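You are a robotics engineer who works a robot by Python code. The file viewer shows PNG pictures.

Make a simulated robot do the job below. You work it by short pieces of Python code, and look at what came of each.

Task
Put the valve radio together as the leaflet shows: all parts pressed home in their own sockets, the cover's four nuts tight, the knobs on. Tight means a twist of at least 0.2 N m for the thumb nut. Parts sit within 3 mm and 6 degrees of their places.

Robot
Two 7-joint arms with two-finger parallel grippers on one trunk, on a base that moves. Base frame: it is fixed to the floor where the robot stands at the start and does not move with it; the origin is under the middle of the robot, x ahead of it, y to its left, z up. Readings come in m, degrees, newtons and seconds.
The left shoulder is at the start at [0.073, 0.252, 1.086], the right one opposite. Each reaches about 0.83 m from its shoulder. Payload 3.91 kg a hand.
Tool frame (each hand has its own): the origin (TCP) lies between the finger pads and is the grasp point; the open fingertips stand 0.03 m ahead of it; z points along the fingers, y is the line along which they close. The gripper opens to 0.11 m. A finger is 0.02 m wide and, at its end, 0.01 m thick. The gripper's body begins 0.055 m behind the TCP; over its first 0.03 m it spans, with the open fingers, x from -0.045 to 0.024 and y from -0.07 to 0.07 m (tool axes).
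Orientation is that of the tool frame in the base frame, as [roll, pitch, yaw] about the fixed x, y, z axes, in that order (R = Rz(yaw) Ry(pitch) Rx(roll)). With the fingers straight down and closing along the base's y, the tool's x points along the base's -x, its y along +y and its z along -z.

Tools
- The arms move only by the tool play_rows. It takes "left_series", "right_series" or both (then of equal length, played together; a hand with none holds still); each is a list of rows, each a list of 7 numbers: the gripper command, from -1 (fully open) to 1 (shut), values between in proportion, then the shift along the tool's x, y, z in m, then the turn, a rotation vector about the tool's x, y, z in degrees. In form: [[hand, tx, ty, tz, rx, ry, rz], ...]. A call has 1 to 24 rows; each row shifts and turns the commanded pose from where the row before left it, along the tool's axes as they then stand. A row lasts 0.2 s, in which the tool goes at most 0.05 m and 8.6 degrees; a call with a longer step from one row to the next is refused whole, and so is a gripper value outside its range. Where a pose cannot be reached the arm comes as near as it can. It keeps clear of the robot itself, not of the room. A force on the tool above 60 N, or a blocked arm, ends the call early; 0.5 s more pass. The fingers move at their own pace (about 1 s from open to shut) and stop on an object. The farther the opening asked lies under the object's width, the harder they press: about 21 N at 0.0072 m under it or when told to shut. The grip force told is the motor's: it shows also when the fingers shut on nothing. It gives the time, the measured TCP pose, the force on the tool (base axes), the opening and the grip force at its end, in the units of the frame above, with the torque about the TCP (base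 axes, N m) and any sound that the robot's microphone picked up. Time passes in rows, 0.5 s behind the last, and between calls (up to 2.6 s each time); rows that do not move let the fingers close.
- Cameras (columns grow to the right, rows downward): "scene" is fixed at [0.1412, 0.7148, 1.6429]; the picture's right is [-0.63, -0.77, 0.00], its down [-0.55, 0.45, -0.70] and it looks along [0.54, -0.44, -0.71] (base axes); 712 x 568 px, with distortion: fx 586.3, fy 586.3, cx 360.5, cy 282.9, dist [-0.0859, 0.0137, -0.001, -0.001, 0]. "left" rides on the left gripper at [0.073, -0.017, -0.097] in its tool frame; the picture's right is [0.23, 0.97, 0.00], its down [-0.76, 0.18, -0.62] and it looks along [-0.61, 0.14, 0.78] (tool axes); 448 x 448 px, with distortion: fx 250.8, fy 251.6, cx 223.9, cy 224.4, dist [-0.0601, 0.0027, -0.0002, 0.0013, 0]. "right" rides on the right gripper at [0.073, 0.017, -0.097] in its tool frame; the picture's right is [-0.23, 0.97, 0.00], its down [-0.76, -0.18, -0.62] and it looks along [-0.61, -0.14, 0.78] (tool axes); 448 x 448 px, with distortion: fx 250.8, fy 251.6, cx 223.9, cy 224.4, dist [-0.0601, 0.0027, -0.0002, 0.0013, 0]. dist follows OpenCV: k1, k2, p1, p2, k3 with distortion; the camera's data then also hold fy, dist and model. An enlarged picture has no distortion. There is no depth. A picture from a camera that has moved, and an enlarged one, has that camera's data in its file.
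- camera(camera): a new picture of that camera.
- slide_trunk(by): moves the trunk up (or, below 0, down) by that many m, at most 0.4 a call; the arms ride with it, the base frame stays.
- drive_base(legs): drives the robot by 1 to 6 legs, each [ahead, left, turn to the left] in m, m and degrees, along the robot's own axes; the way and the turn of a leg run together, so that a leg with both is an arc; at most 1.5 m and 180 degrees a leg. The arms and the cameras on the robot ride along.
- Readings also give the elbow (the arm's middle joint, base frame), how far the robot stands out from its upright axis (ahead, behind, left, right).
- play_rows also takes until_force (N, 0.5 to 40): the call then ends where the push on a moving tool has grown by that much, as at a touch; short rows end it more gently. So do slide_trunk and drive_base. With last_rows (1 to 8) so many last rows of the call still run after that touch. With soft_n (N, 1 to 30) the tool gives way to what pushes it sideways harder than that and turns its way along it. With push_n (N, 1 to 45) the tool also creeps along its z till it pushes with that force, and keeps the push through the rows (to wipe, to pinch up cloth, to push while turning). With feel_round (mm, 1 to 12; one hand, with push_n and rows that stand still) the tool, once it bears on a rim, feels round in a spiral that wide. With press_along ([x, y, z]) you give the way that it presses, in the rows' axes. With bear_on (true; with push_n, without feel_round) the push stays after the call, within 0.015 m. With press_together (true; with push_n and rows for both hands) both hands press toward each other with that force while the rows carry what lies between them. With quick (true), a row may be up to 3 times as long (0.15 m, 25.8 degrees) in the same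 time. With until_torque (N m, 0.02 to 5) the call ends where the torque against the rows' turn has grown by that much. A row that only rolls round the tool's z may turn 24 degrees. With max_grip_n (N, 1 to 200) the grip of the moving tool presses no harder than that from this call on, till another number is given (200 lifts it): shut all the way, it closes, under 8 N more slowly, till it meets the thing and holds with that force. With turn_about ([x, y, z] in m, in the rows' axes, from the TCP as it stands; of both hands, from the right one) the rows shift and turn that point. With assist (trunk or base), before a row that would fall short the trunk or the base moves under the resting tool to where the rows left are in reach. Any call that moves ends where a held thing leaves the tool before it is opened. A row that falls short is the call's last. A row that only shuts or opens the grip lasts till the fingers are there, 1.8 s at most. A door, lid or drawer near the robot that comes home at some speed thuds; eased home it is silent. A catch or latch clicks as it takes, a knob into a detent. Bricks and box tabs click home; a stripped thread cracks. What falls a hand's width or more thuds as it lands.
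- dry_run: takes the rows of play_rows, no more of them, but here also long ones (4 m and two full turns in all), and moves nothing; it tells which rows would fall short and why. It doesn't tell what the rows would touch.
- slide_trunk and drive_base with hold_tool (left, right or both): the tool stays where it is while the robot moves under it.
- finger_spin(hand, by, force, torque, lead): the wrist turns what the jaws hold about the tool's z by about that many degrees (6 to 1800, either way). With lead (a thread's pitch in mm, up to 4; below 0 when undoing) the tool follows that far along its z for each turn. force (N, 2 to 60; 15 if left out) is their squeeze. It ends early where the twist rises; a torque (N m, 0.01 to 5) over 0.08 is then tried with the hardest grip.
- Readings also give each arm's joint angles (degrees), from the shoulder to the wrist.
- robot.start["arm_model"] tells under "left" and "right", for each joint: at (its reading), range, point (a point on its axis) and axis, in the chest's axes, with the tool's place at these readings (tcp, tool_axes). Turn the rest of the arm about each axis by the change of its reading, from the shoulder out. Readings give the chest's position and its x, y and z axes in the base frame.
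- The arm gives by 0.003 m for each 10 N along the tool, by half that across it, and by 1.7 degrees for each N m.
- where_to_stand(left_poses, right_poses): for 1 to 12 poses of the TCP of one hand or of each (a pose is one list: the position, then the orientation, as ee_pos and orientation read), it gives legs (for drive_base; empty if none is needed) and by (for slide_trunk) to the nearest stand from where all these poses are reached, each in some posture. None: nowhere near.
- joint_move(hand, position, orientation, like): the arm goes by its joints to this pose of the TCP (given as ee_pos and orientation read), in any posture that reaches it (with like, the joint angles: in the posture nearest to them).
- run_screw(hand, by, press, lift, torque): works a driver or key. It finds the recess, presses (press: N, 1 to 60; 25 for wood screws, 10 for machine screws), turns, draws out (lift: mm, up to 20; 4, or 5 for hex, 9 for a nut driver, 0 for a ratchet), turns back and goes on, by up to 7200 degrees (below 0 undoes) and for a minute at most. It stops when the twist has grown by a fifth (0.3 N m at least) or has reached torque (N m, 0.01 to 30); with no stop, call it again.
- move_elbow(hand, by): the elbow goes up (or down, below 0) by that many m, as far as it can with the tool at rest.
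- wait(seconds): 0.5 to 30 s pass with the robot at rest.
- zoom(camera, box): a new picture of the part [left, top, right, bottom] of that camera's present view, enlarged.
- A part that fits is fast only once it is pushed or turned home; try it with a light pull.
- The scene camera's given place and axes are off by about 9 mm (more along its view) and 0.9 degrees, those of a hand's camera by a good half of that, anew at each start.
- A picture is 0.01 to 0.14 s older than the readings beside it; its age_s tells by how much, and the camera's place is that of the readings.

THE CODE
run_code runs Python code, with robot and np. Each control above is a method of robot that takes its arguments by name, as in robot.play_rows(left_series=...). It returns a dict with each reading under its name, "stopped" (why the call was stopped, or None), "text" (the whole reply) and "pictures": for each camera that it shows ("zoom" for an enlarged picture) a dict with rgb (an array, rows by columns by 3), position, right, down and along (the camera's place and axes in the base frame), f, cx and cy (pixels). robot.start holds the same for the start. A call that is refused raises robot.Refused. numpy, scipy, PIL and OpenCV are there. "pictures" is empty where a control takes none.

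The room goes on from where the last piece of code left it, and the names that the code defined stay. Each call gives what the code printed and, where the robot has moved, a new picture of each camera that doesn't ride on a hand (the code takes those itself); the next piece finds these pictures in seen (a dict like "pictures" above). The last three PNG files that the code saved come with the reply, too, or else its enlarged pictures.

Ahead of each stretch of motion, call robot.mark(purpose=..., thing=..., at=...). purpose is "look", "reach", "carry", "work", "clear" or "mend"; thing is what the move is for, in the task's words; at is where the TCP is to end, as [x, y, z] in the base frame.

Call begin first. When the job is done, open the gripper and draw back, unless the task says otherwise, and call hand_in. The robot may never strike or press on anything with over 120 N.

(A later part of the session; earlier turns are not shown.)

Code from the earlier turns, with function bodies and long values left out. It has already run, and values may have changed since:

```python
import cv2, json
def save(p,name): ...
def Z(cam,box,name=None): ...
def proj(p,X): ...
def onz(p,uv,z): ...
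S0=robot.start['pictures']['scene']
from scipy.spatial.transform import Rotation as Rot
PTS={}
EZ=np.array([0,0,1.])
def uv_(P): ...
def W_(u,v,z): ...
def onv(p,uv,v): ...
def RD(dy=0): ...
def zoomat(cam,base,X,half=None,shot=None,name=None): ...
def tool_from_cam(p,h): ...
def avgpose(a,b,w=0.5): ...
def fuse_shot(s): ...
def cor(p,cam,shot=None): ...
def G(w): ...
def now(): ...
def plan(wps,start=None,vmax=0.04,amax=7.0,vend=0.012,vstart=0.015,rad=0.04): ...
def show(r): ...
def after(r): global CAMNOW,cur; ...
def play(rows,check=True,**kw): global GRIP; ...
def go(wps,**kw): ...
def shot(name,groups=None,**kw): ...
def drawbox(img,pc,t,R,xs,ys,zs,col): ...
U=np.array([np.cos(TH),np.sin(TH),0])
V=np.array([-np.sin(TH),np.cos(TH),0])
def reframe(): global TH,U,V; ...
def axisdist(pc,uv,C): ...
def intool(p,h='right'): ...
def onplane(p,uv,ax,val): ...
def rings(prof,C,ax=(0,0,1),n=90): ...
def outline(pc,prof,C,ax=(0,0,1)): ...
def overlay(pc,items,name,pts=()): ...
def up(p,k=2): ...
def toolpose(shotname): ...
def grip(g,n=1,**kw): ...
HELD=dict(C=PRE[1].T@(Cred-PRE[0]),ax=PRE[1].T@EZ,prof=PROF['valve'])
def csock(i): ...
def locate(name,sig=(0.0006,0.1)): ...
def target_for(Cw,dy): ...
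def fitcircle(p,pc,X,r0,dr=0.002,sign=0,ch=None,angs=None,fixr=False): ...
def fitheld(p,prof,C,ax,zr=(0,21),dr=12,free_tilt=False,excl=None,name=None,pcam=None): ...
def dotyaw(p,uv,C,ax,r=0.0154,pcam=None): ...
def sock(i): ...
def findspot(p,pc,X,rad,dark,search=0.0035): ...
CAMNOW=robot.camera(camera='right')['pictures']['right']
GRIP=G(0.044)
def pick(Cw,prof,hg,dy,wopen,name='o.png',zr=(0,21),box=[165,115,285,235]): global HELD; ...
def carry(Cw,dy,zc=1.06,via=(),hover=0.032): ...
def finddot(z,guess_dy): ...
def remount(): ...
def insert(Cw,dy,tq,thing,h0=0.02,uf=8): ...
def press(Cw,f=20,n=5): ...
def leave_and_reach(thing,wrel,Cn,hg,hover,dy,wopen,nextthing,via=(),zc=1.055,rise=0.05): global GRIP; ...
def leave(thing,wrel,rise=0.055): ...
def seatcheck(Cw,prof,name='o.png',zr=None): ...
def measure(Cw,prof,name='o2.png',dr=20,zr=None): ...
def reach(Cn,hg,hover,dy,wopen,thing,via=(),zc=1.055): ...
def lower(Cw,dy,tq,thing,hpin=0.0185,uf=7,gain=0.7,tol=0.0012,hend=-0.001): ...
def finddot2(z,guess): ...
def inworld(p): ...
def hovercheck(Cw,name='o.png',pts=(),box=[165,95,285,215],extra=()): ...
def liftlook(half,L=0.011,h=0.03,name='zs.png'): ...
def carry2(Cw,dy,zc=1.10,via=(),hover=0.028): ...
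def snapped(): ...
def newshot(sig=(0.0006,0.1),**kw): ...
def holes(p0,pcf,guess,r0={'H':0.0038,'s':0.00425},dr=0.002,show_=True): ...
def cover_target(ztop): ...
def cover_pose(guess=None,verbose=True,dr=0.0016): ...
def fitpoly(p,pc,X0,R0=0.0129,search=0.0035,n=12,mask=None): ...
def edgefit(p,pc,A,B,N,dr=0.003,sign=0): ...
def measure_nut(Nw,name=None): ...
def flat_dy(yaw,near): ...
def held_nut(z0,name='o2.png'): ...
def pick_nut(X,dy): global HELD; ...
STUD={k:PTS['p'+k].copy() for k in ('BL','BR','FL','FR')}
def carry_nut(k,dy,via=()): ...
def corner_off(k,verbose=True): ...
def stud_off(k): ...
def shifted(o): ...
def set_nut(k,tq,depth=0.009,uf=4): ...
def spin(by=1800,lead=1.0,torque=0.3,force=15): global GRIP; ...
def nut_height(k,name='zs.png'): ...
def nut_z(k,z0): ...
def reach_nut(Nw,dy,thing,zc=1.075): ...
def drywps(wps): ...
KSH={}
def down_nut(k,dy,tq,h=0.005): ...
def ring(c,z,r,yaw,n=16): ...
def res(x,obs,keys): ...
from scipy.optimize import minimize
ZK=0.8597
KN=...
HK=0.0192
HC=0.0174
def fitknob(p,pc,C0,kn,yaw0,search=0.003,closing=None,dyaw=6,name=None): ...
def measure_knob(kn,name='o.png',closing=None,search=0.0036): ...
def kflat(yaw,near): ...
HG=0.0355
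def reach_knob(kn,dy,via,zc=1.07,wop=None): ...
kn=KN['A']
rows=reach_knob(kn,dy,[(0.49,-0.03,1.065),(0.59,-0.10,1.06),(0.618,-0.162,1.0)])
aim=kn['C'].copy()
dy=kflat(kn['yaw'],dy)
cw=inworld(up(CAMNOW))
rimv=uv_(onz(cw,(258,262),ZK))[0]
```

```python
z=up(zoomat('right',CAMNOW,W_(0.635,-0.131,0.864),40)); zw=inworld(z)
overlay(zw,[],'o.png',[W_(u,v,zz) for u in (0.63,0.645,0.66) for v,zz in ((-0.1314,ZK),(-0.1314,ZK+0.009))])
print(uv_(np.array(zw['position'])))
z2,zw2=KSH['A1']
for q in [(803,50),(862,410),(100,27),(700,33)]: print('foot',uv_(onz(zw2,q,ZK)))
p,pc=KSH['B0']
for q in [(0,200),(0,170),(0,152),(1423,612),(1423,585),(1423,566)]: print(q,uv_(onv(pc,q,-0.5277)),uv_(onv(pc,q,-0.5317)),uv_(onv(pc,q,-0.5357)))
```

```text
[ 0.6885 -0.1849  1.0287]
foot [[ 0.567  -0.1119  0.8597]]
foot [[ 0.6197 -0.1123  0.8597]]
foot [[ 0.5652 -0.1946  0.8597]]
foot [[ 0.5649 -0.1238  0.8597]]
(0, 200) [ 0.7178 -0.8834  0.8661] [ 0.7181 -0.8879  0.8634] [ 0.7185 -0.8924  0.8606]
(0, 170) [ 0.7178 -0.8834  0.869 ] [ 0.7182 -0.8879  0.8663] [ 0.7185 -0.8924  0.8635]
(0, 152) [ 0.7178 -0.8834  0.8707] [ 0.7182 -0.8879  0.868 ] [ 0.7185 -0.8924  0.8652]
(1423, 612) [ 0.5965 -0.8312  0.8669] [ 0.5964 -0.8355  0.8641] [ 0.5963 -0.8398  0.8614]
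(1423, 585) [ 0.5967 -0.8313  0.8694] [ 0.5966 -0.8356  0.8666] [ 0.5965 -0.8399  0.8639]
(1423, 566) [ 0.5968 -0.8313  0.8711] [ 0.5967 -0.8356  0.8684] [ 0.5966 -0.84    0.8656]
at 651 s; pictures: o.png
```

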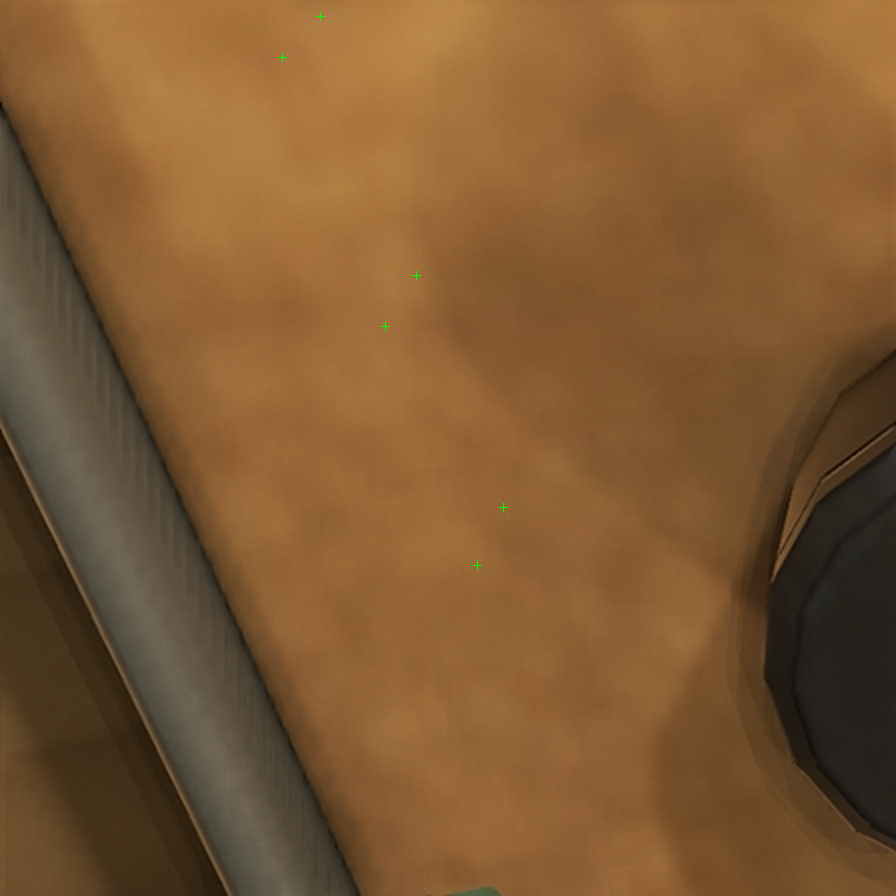

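```python
print(uv_(onz(zw,(240,630),ZK)))
def pick_knob(kn,dy,aim,wop=None):
    global HELD
    t,R=now(); e=np.r_[(t-aim)[:2],0]; X=kn['C']+0.4*e; wop=wop or 2*kn['R']+0.012
    rows=plan([(X+EZ*(HG+0.02),RD(dy),G(wop+0.002),0.008),(X+EZ*HG,RD(dy),G(wop))],vmax=0.018,vstart=0.012,vend=0.003)
    rows+=[[rows[-1][0],0,0,0,0,0,0],[1,0,0,0,0,0,0]]
    play(rows); t,R=now(); measure_knob(kn,'o2.png',closing=dy+90,search=0.0027)
    HELD=dict(C=R.T@(kn['C']-t),ax=R.T@EZ,yaw=kn['yaw']-dy); print(HELD)
pick_knob(kn,dy,aim)
```

```text
[[ 0.6258 -0.1114  0.8597]]
t 652.7 stopped None | uvz [ 0.6201 -0.1638  0.8951] tilt u,v,yaw [   0.39   -0.15 -178.69] | F [0.2 0.8 0.9] M [0.   0.   0.01] | w 0.0286 f 20.9 | q [84.1, 93.3, -78.8, 131.7, -101.4, 75.4, 85.1] elb [ 0.57 -0.45  1.17]
   >> right joints allow a turn about the tool's z of: [80.0, -250.0]
knob [ 0.6193 -0.1638  0.8597] moved [-0.9 -0.5  0. ] vertices 12.1 1.75
{'C': array([-0.001 , -0.0001,  0.0354]), 'ax': array([ 0.0044,  0.0017, -1.    ]), 'yaw': np.float64(190.69843562203073)}
at 653 s; pictures: scene, o2.png
```

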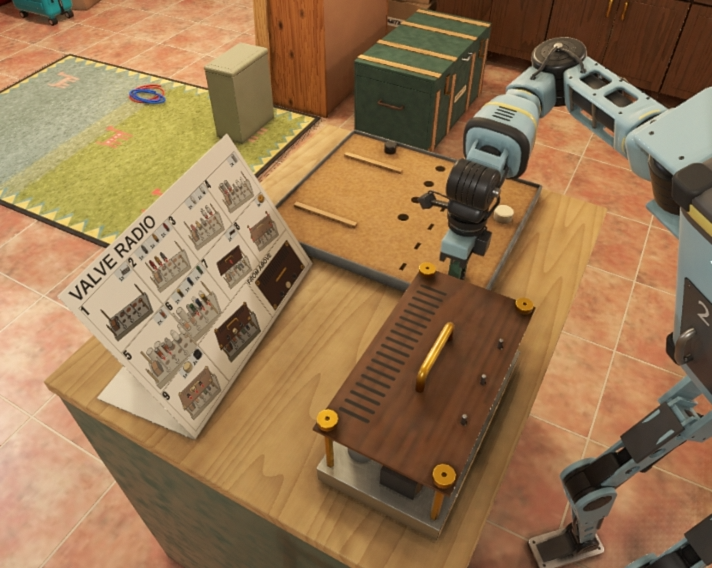

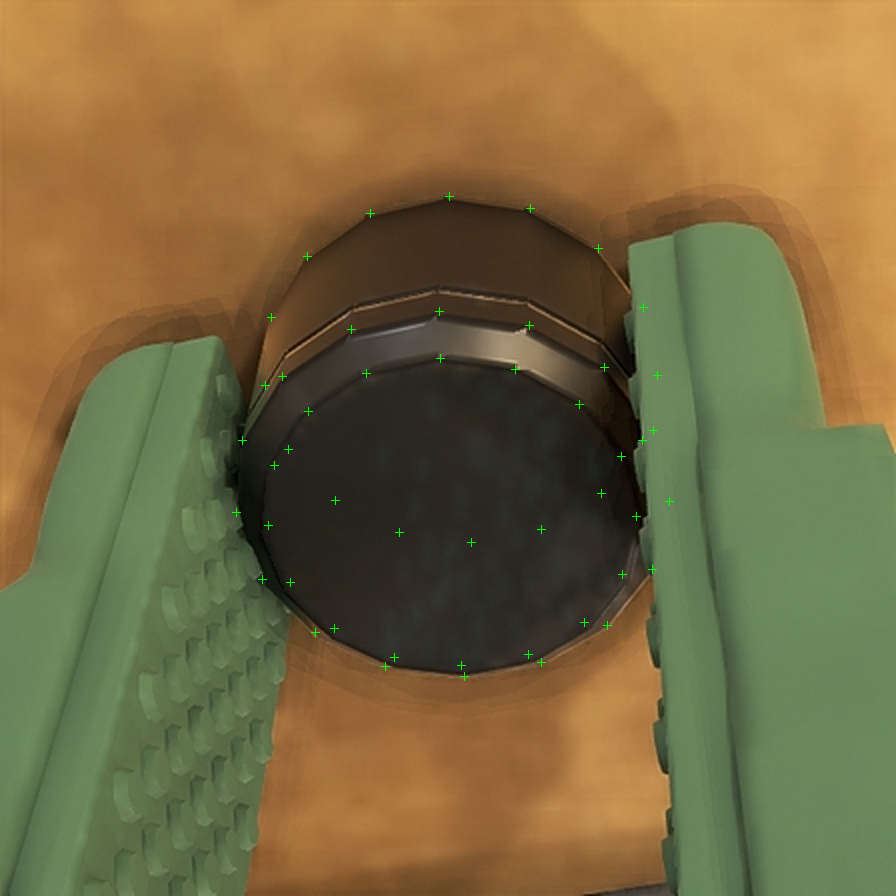

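```python
def carry_knob(kn,s,dy,via,hover):
    t,R=now(); tp,Rp=target_for(PTS[s]+EZ*hover,dy)
    robot.mark(purpose='carry',thing=kn['name'],at=[float(x) for x in target_for(PTS[s]-EZ*0.013,dy)[0]])
    n=len(via); wps=[(t+EZ*0.025,R,1.0,0.005)]+[(W_(u,v,z),avgpose((t,R),(t,Rp),(i+1)/(n+1))[1],1.0,0.08) for i,(u,v,z) in enumerate(via)]+[(tp,Rp,1.0)]
    rows=plan(wps,vmax=0.049,vstart=0.012,vend=0.008)
    tt,RR=t.copy(),R.copy(); out=[]
    for r_ in rows:
        tt=tt+RR@np.array(r_[1:4]); RR=RR@Rot.from_rotvec(np.radians(r_[4:])).as_matrix(); out.append(uv_(tt).round(3))
    print(np.array(out)); return rows,np.array(out)
def shaft_off(s,name=None):
    z=up(zoomat('right',CAMNOW,PTS[s],38)); zw=inworld(z)
    X,r_,q=fitcircle(z,zw,PTS[s]-EZ*0.001,0.003,0.0022,sign=-1); o=uv_(X-PTS[s])[:2]
    print('  shaft',s,(o*1000).round(2),round(r_*1000,2),round(q,2))
    if name: overlay(zw,[],name,[X]+list(ring(uv_(X),X[2],r_,0,12)))
    return o
s='s1'
rows,out=carry_knob(kn,s,dy,[(0.615,-0.155,1.075),(0.53,0.04,1.092)],0.042)
assert all(z>1.07 for u,v,z in out if v>-0.09)
play(rows)
so=shaft_off(s,'o.png'); ro=shaft_off('s2','o2.png')
save(up(CAMNOW),'c.png')
```

```text
[[ 0.62  -0.164  0.906]
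 [ 0.62  -0.163  0.928]
 [ 0.619 -0.162  0.96 ]
 [ 0.617 -0.159  1.002]
 [ 0.612 -0.146  1.046]
 [ 0.597 -0.114  1.074]
 [ 0.579 -0.072  1.082]
 [ 0.56  -0.03   1.086]
 [ 0.543  0.013  1.089]
 [ 0.526  0.057  1.089]
 [ 0.513  0.096  1.088]
 [ 0.503  0.129  1.086]
 [ 0.495  0.156  1.085]
 [ 0.488  0.176  1.083]
 [ 0.484  0.19   1.083]
 [ 0.482  0.197  1.082]]
t 656.4 stopped None | uvz [0.482  0.1981 1.0812] tilt u,v,yaw [   0.41   -0.14 -178.7 ] | F [-0.6 -0.1  0.1] M [ 0.01 -0.02  0.  ] | w 0.0286 f 20.5 | q [120.0, 22.5, -81.6, 96.2, -82.7, 100.4, 119.8] elb [ 0.61 -0.08  1.22]
   >> right joints allow a turn about the tool's z of: [50.0, -290.0]
  shaft s1 [ 0.47 -0.1 ] 2.73 0.73
  shaft s2 [-0.11 -0.19] 2.98 0.81
at 656 s; pictures: scene, o.png, o2.png, c.png
```

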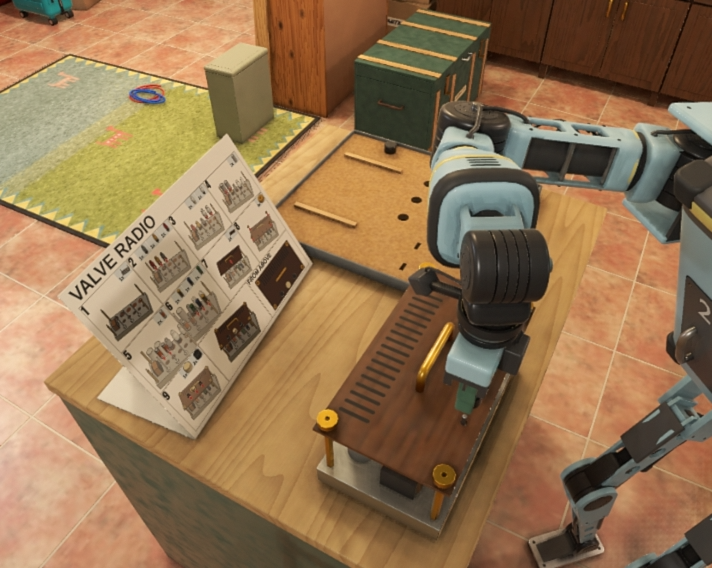

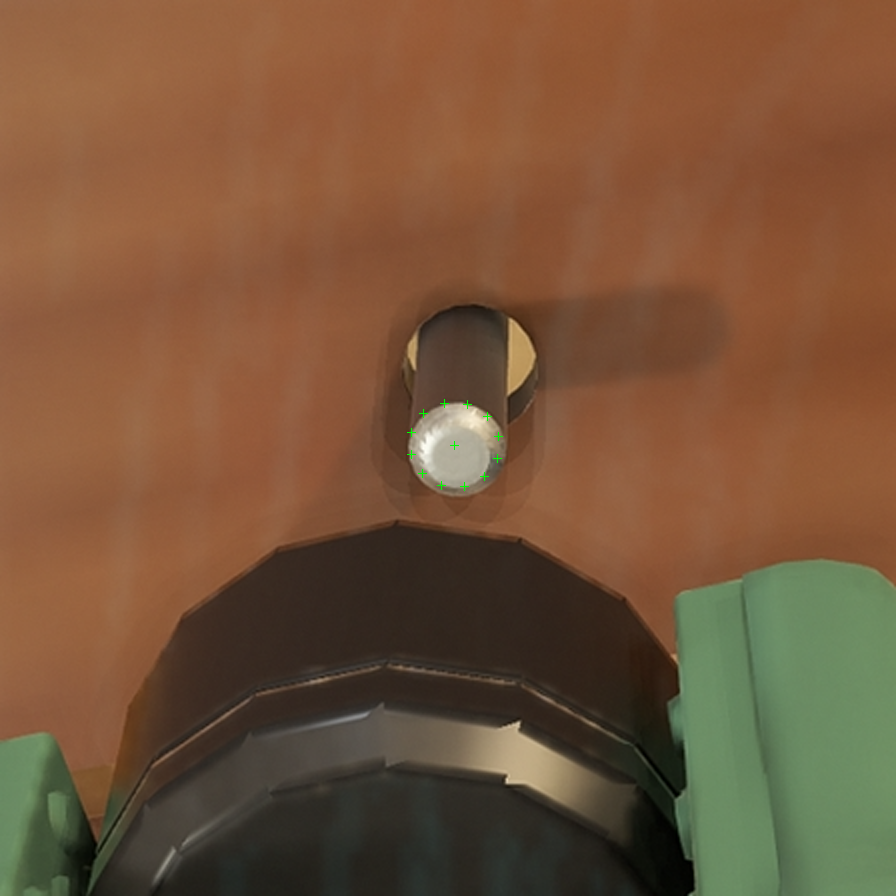

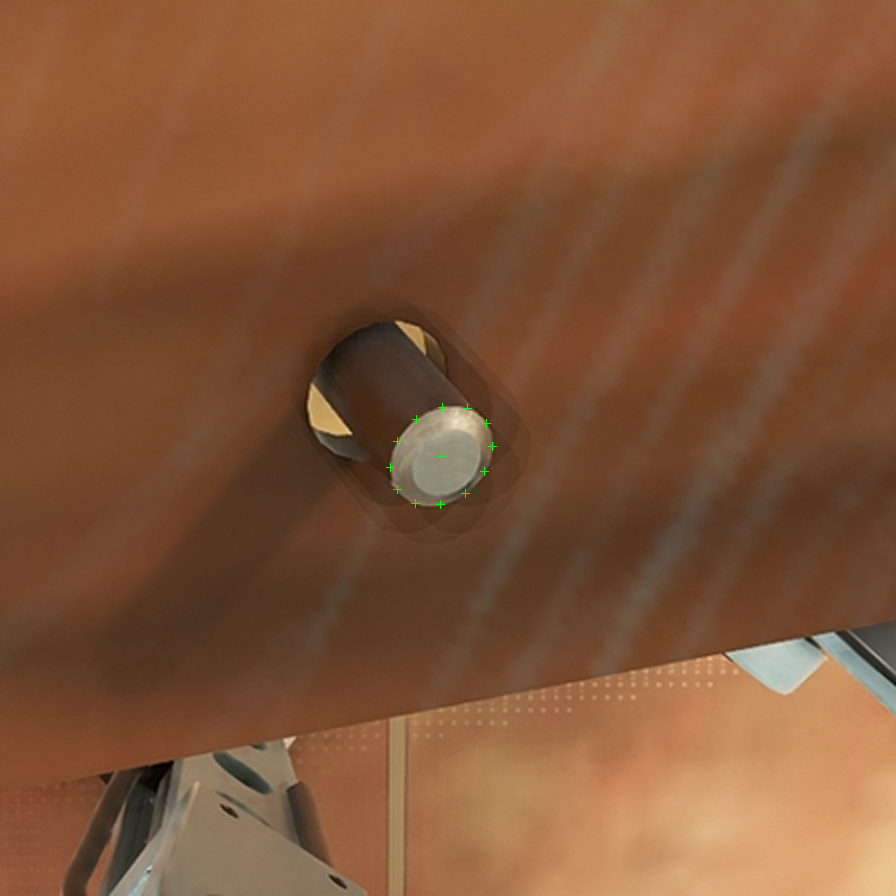

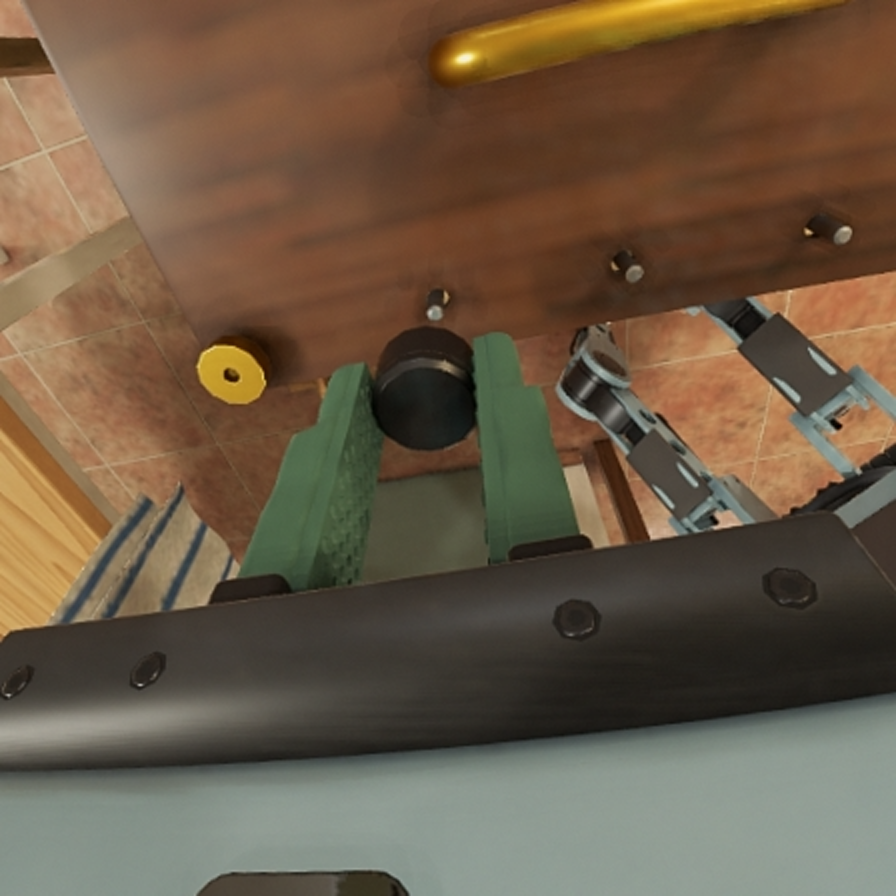

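```python
def shaft_off(s,name=None):
    z=up(zoomat('right',CAMNOW,PTS[s],38)); zw=inworld(z); X0=PTS[s]-EZ*0.001
    X,r_,q=fitcircle(z,zw,X0,0.003,0.0022,sign=-1)
    g=cv2.GaussianBlur(z['rgb'].astype(np.float32)[...,2],(0,0),1.0); a=np.radians(np.arange(0,360,5)); D=np.cos(a)[:,None]*U+np.sin(a)[:,None]*V
    def sc(x):
        c=X+x[0]*1e-3*U+x[1]*1e-3*V; qi=proj(zw,c+0.00285*D).astype(np.float32); qo=proj(zw,c+0.00315*D).astype(np.float32)
        d=cv2.remap(g,qi[None,:,0],qi[None,:,1],cv2.INTER_LINEAR)-cv2.remap(g,qo[None,:,0],qo[None,:,1],cv2.INTER_LINEAR); return -(np.sign(d)*np.sqrt(np.abs(d))).mean()
    gr=np.arange(-1,1.01,0.05); b=min((sc((i,j)),i,j) for i in gr for j in gr); X=X+b[1]*1e-3*U+b[2]*1e-3*V
    o=uv_(X-PTS[s])[:2]; print('  shaft',s,(o*1000).round(2),round(-b[0],2))
    if name: overlay(zw,[],name,[X]+list(ring(uv_(X),X[2],0.003,0,12)))
    return o
def nut_off(k,name=None):
    z=up(zoomat('right',CAMNOW,STUD[k]+EZ*0.003,48)); zw=inworld(z); X0=np.r_[STUD[k][:2],1.003]
    X,yaw,s_=fitpoly(z,zw,X0,0.0131,search=0.003); X2,r_,q=fitcircle(z,zw,X,0.0034,0.001,sign=1); o=uv_(X2-X0)[:2]; print('  nut',k,(o*1000).round(2),round(r_*1000,2),round(q,2))
    if name: overlay(zw,[],name,[X2]); 
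    return o
so=shaft_off(s,'o.png'); REFS=[lambda:shaft_off('s2'),lambda:nut_off('FL')]; R0s=[f()-so for f in REFS]
def knob_rel(tq): d=uv_(tq[0]+tq[1]@HELD['C']-PTS[s])*1000; print('knob foot rel shaft tip',d.round(2)); return d
def relocate():
    os_=[f()-r0 for f,r0 in zip(REFS,R0s)]; print('  shifts',(np.array(os_)*1000).round(2).tolist()); tq=shifted(np.mean(os_,0)); knob_rel(tq); return tq
tq=shifted(so); knob_rel(tq)
def down_knob(tq,h=0.005):
    tp,Rp=target_for(PTS[s]+EZ*h,dy); e=tq[0]+tq[1]@HELD['C']-PTS[s]; tp=tp+0.3*np.r_[e[:2],0]
    go([(tp+EZ*0.012,Rp,1.0,0.005),(tp,Rp,1.0)],start=tq,vmax=0.011,vstart=0.008,vend=0.004,check=False); return relocate()
tq=down_knob(tq)
save(up(Z('right',[150,110,300,260])),'c.png')
```

```text
shaft s1 [ 0.12 -0.19] 7.81
  shaft s2 [-0.11 -0.19] 8.04
  nut FL [ 0.38 -0.41] 3.33 1.0
knob foot rel shaft tip [-0.1   0.98 41.17]
t 657.7 stopped None | uvz [0.4821 0.197  1.0453] tilt u,v,yaw [   0.42   -0.09 -178.65] | F [-0.9  0.5  0.1] M [-0.   -0.01  0.01] | w 0.0286 f 21.0 | q [116.7, 23.2, -83.5, 98.1, -85.9, 97.5, 120.3] elb [ 0.61 -0.08  1.19]
   >> right joints allow a turn about the tool's z of: [50.0, -290.0]
  shaft s2 [ 0.02 -0.17] 6.99
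  nut FL [0.23 0.34] 3.36 0.84
  shifts [[0.24, -0.18], [-0.03, 0.56]]
knob foot rel shaft tip [ 0.05 -0.49  5.27]
at 658 s; pictures: scene, o.png, c.png
```

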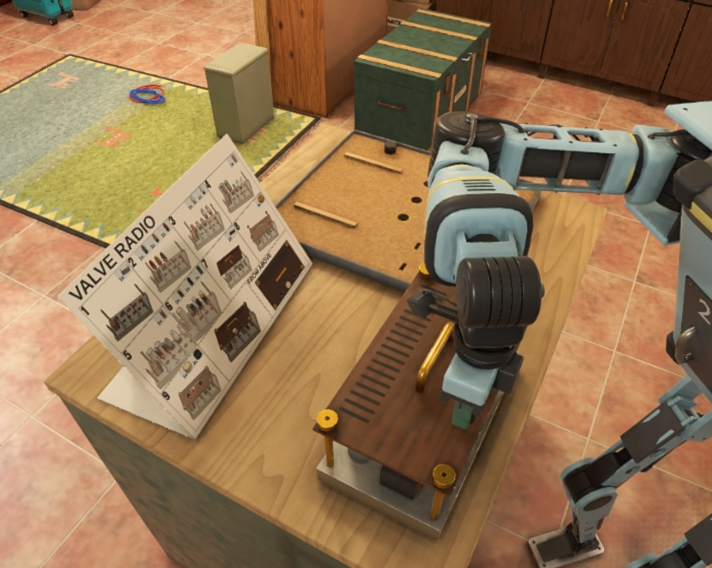

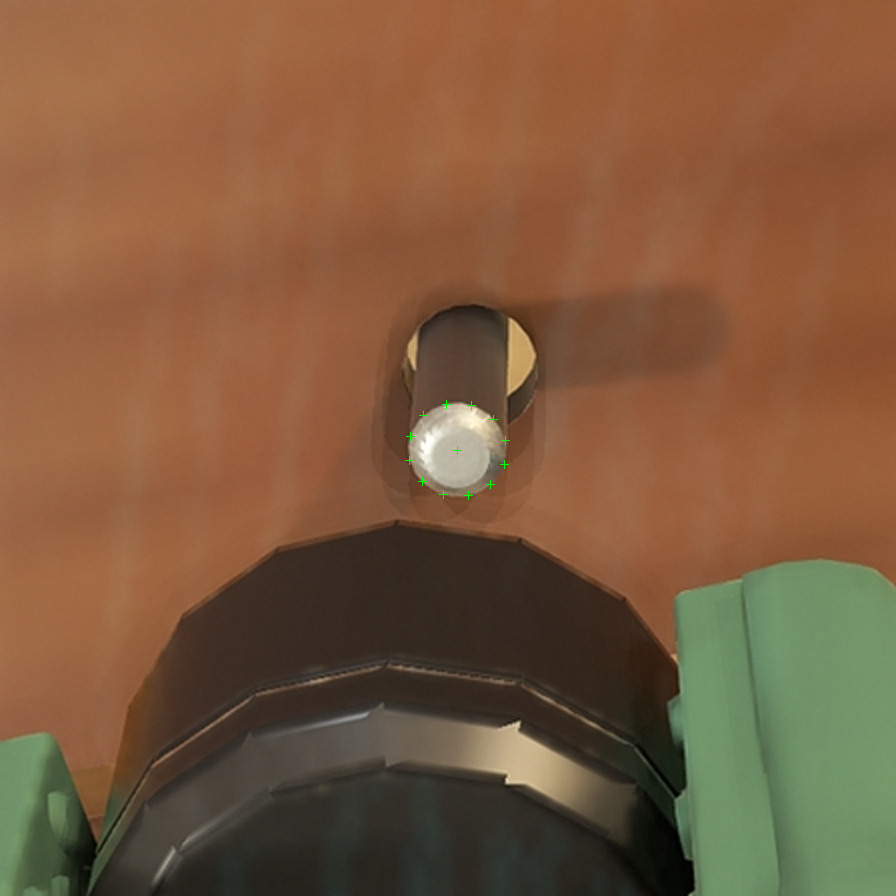

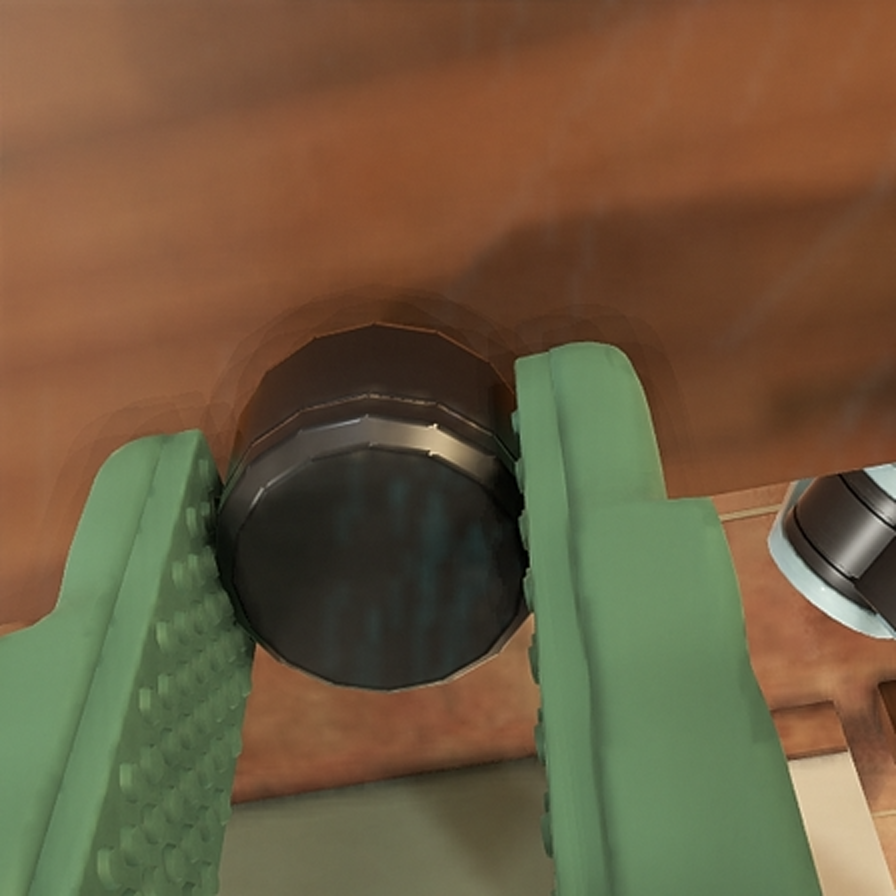

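```python
def set_knob(kn,tq,depth=0.014,uf=7):
    t,R=tq; d=t+R@HELD['C']-PTS[s]; c=-0.75*np.r_[d[:2],0]
    robot.mark(purpose='work',thing=kn['name'],at=[float(x) for x in t+c-EZ*(d[2]+0.013)])
    rows=plan([(t+c-EZ*min(0.002,d[2]-0.001),R,1.0,0.0005),(t+c-EZ*(d[2]+depth),R,1.0)],start=tq,vmax=0.004,vstart=0.002,vend=0.003)
    play(rows,until_force=uf,check=False); return relocate()
tq=set_knob(kn,tq)
save(up(Z('right',[150,110,300,260])),'c.png')
```

```text
t 659.3 stopped None | uvz [0.4825 0.1973 1.0259] tilt u,v,yaw [   0.4    -0.14 -178.65] | F [-0.6  0.6  0.9] M [-0.1 -0.   0. ] | w 0.0286 f 21.1 | q [115.0, 23.4, -84.5, 98.5, -87.6, 96.1, 120.2] elb [ 0.61 -0.08  1.18]
   >> right joints allow a turn about the tool's z of: [50.0, -290.0] / heard: snap
  shaft s2 [0.07 0.11] 7.04
  nut FL [ 0.42 -0.61] 3.34 0.89
  shifts [[0.29, 0.1], [0.16, -0.39]]
knob foot rel shaft tip [  0.3    0.21 -14.17]
at 659 s; pictures: scene, c.png
```

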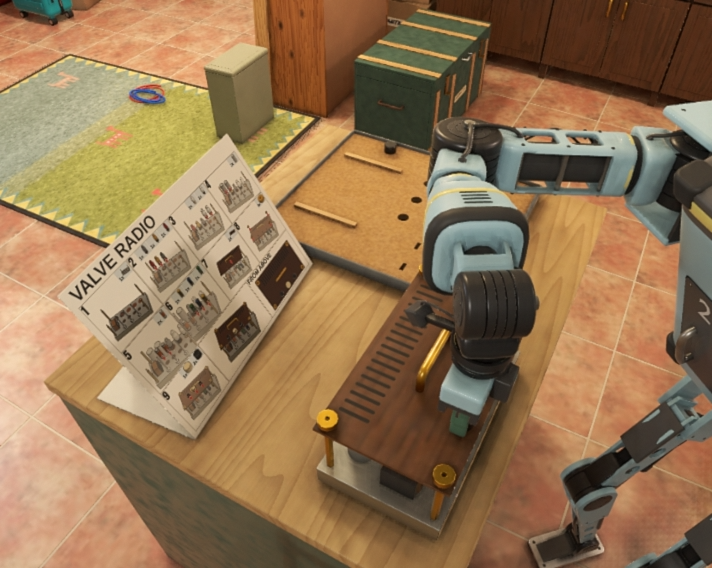

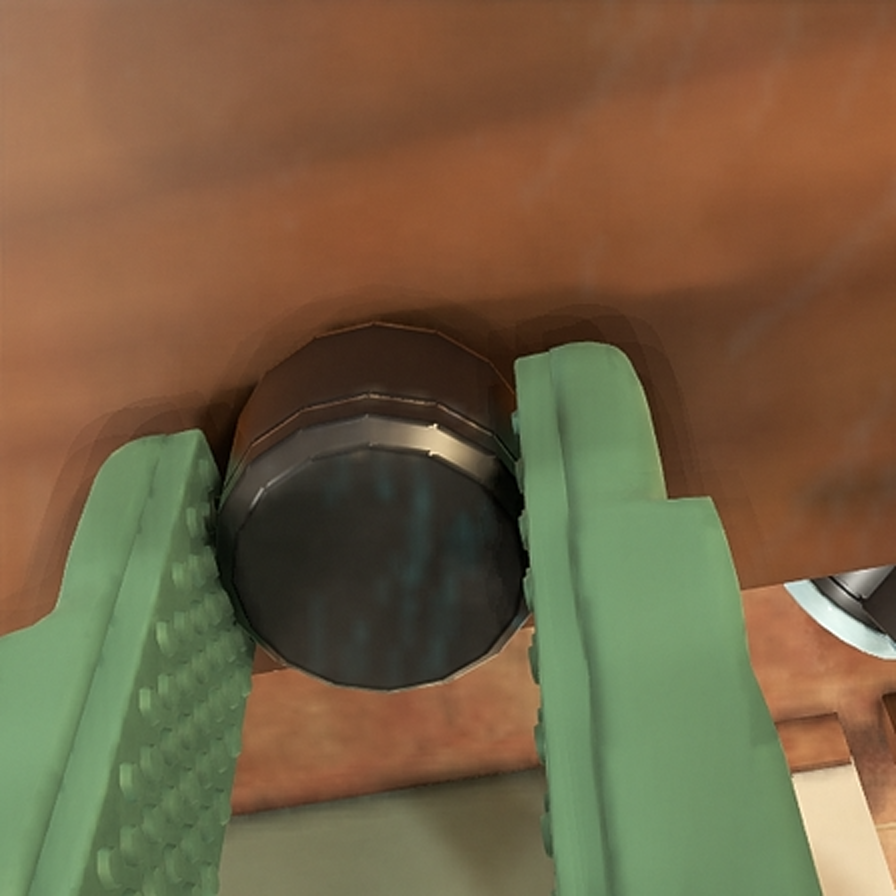

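```python
r=play([[1,0,0,0.001,0,0,0]]*3,check=False,until_force=6); tq=relocate()
```

```text
t 660.6 stopped stopped in row 3 (right hand): the force on the tool changed by as much as was asked; the commanded pose now lies on the row's line, as far along as the tool got | uvz [0.4823 0.1973 1.0263] tilt u,v,yaw [   0.42   -0.18 -178.64] | F [-0.1  1.2  0.8] M [-0.07 -0.01  0.03] | w 0.0285 f 21.3 | q [115.1, 23.4, -84.5, 98.4, -87.6, 96.2, 120.3] elb [ 0.61 -0.08  1.18]
   >> right joints allow a turn about the tool's z of: [50.0, -290.0] / stopped in row 3 (right hand): the force on the tool changed by as much as was asked; the commanded pose now lies on the row's line, as far along as the tool got
  shaft s2 [0.16 0.13] 6.64
  nut FL [ 0.36 -0.23] 3.36 0.86
  shifts [[0.39, 0.13], [0.1, -0.01]]
knob foot rel shaft tip [  0.09  -0.08 -13.8 ]
at 661 s; pictures: scene, 1751_zoom.png, 1752_zoom.png
```

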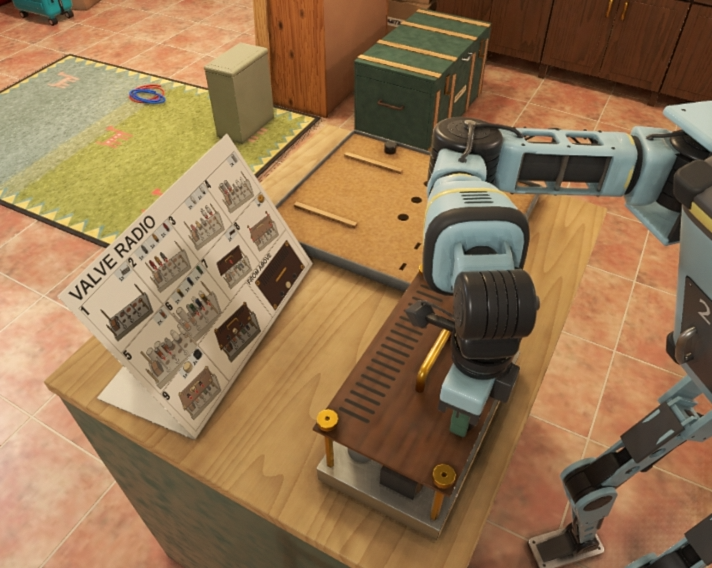

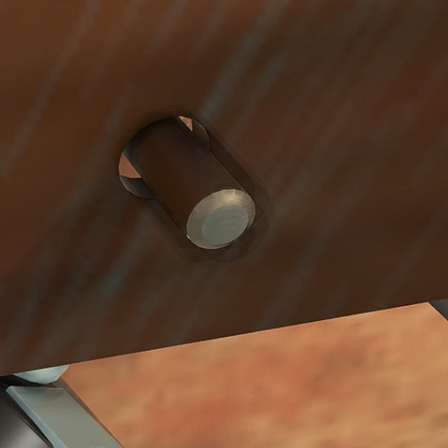

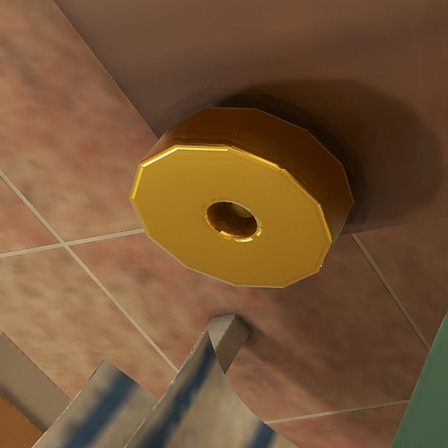

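```python
def release_rows(thing,w):
    global GRIP
    t,R=now(); robot.mark(purpose='clear',thing=thing,at=[float(x) for x in t+EZ*0.045]); GRIP=G(w)
    return [[G(w),0,0,0,0,0,0]]
play(release_rows('black knob',0.042),check=False)
kn=KN['cream']; dy=kflat(kn['yaw'],-175); print(dy)
rows=reach_knob(kn,dy,[(0.485,0.19,1.08),(0.56,-0.03,1.08),(0.625,-0.20,1.06),(0.606,-0.385,1.0)])
play(rows); aim=kn['C'].copy()
measure_knob(kn); dy=kflat(kn['yaw'],dy); print(dy)
save(up(CAMNOW),'c.png')
p=up(zoomat('scene',S0,PTS['s1'],24)); pc=cor(p,'scene')
C,yaw,sc_=fitknob(p,pc,PTS['s1']-EZ*0.014,KN['A'],12.0,name='s.png'); print('knob on s1 (scene)',uv_(C-PTS['s1'])*1000,yaw)
```

```text
t 661.1 stopped None | uvz [0.4823 0.1973 1.0263] tilt u,v,yaw [   0.42   -0.27 -178.64] | F [ 0.2  0.  -0.9] M [ 0.   -0.02  0.02] | w 0.0422 f 0.0 | q [115.1, 23.4, -84.5, 98.4, -87.6, 96.2, 120.3] elb [ 0.61 -0.08  1.18]
   >> right joints allow a turn about the tool's z of: [50.0, -290.0]
-172.75
[[ 0.482  0.197  1.038]
 [ 0.483  0.194  1.06 ]
 [ 0.492  0.17   1.077]
 [ 0.506  0.128  1.08 ]
 [ 0.522  0.082  1.08 ]
 [ 0.537  0.037  1.08 ]
 [ 0.553 -0.009  1.079]
 [ 0.57  -0.055  1.076]
 [ 0.587 -0.1    1.072]
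 [ 0.604 -0.145  1.066]
 [ 0.616 -0.192  1.058]
 [ 0.62  -0.238  1.047]
 [ 0.616 -0.285  1.033]
 [ 0.612 -0.331  1.017]
 [ 0.607 -0.369  0.997]
 [ 0.605 -0.386  0.97 ]
 [ 0.604 -0.387  0.947]
 [ 0.604 -0.388  0.935]]
t 665.2 stopped None | uvz [ 0.6057 -0.3874  0.9335] tilt u,v,yaw [  -0.18    0.39 -172.87] | F [0.3 0.6 0.8] M [0.03 0.03 0.  ] | w 0.0552 f 0.0 | q [114.8, 135.3, -99.7, 129.8, -96.1, 83.9, 34.2] elb [ 0.36 -0.57  1.16]
   >> right joints allow a turn about the tool's z of: [140.0, -200.0]
knob [ 0.6035 -0.3882  0.8597] moved [-0.6 -0.3  0. ] vertices -4.1 2.05
-172.86824945945892
knob on s1 (scene) [ -0.0321  -1.1284 -14.    ] 12.97238642932908
at 665 s; pictures: scene, o.png, c.png, s.png
```

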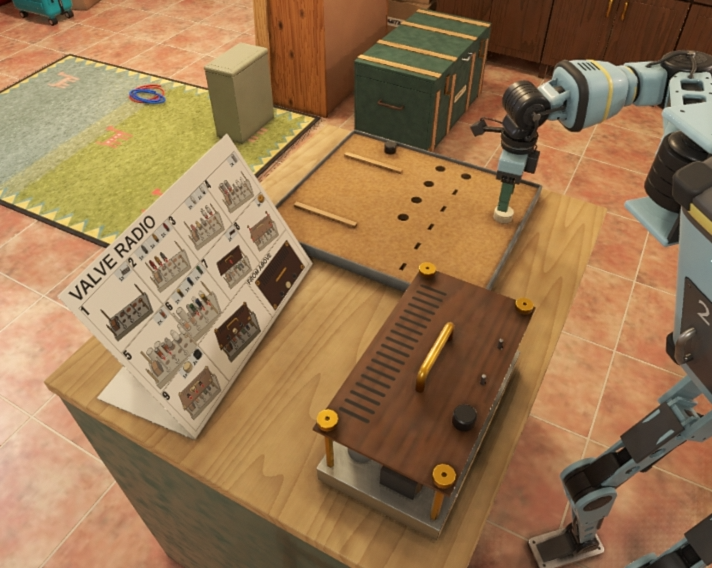

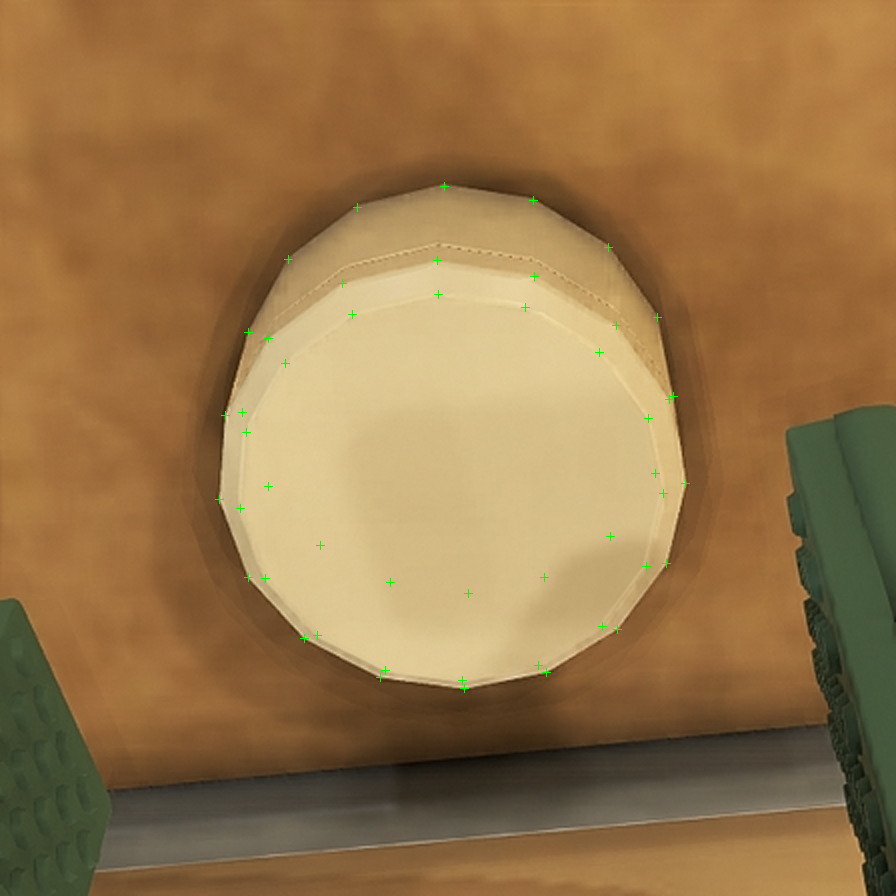

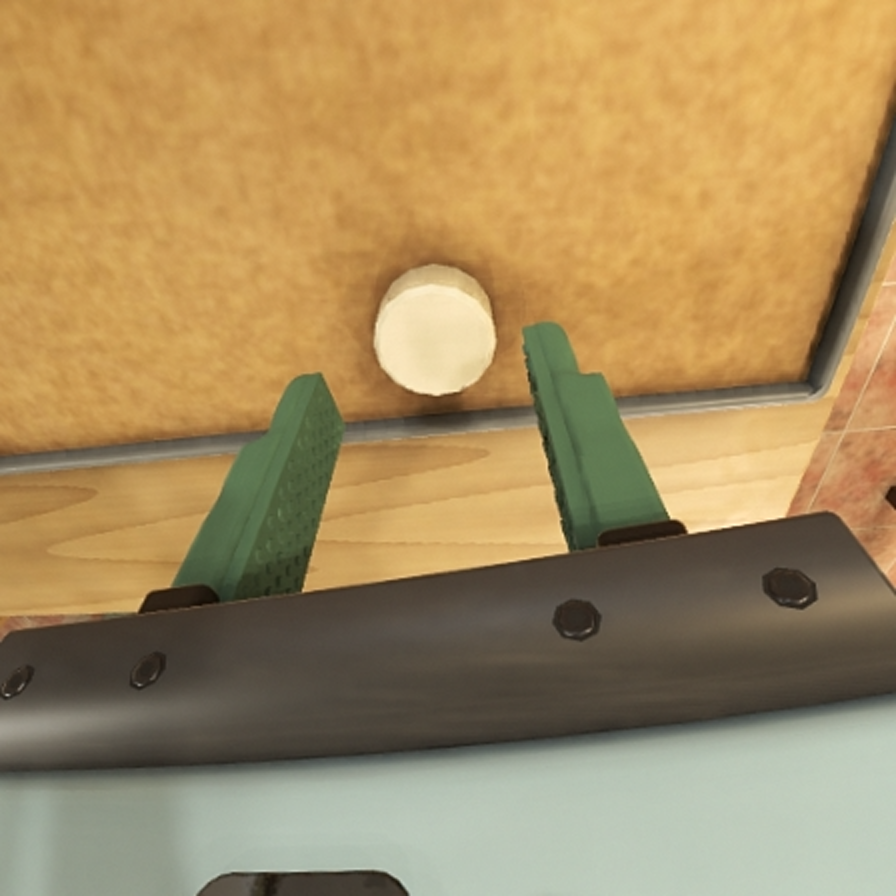

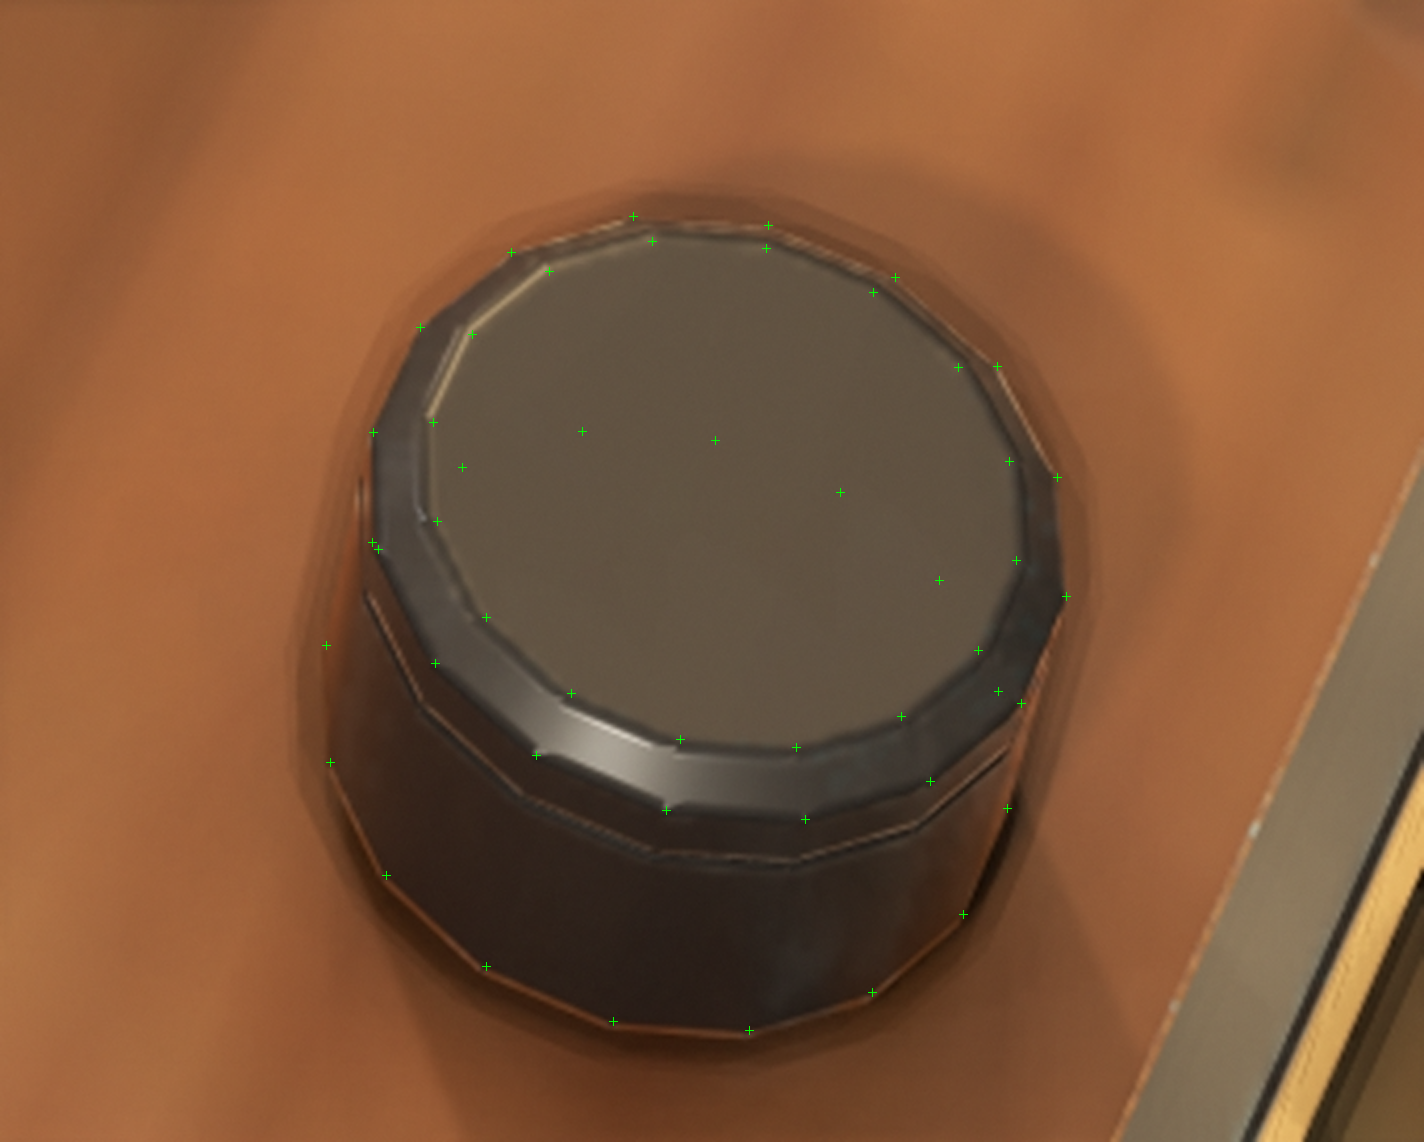

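```python
pick_knob(kn,dy,aim)
```

```text
t 667.4 stopped None | uvz [ 0.6027 -0.3884  0.8965] tilt u,v,yaw [   0.01   -0.2  -172.64] | F [-0.4 -0.8  0.1] M [ 0.03 -0.02 -0.02] | w 0.0383 f 20.7 | q [115.5, 134.6, -107.6, 128.8, -101.5, 78.5, 34.6] elb [ 0.36 -0.57  1.15]
   >> right joints allow a turn about the tool's z of: [140.0, -210.0]
knob [ 0.6026 -0.3882  0.8597] moved [-0.9 -0.   0. ] vertices -3.6 1.81
{'C': array([-0.0001, -0.0003,  0.0368]), 'ax': array([-0.0001,  0.0023, -1.    ]), 'yaw': np.float64(169.24460340058914)}
at 667 s; pictures: scene, o2.png
```

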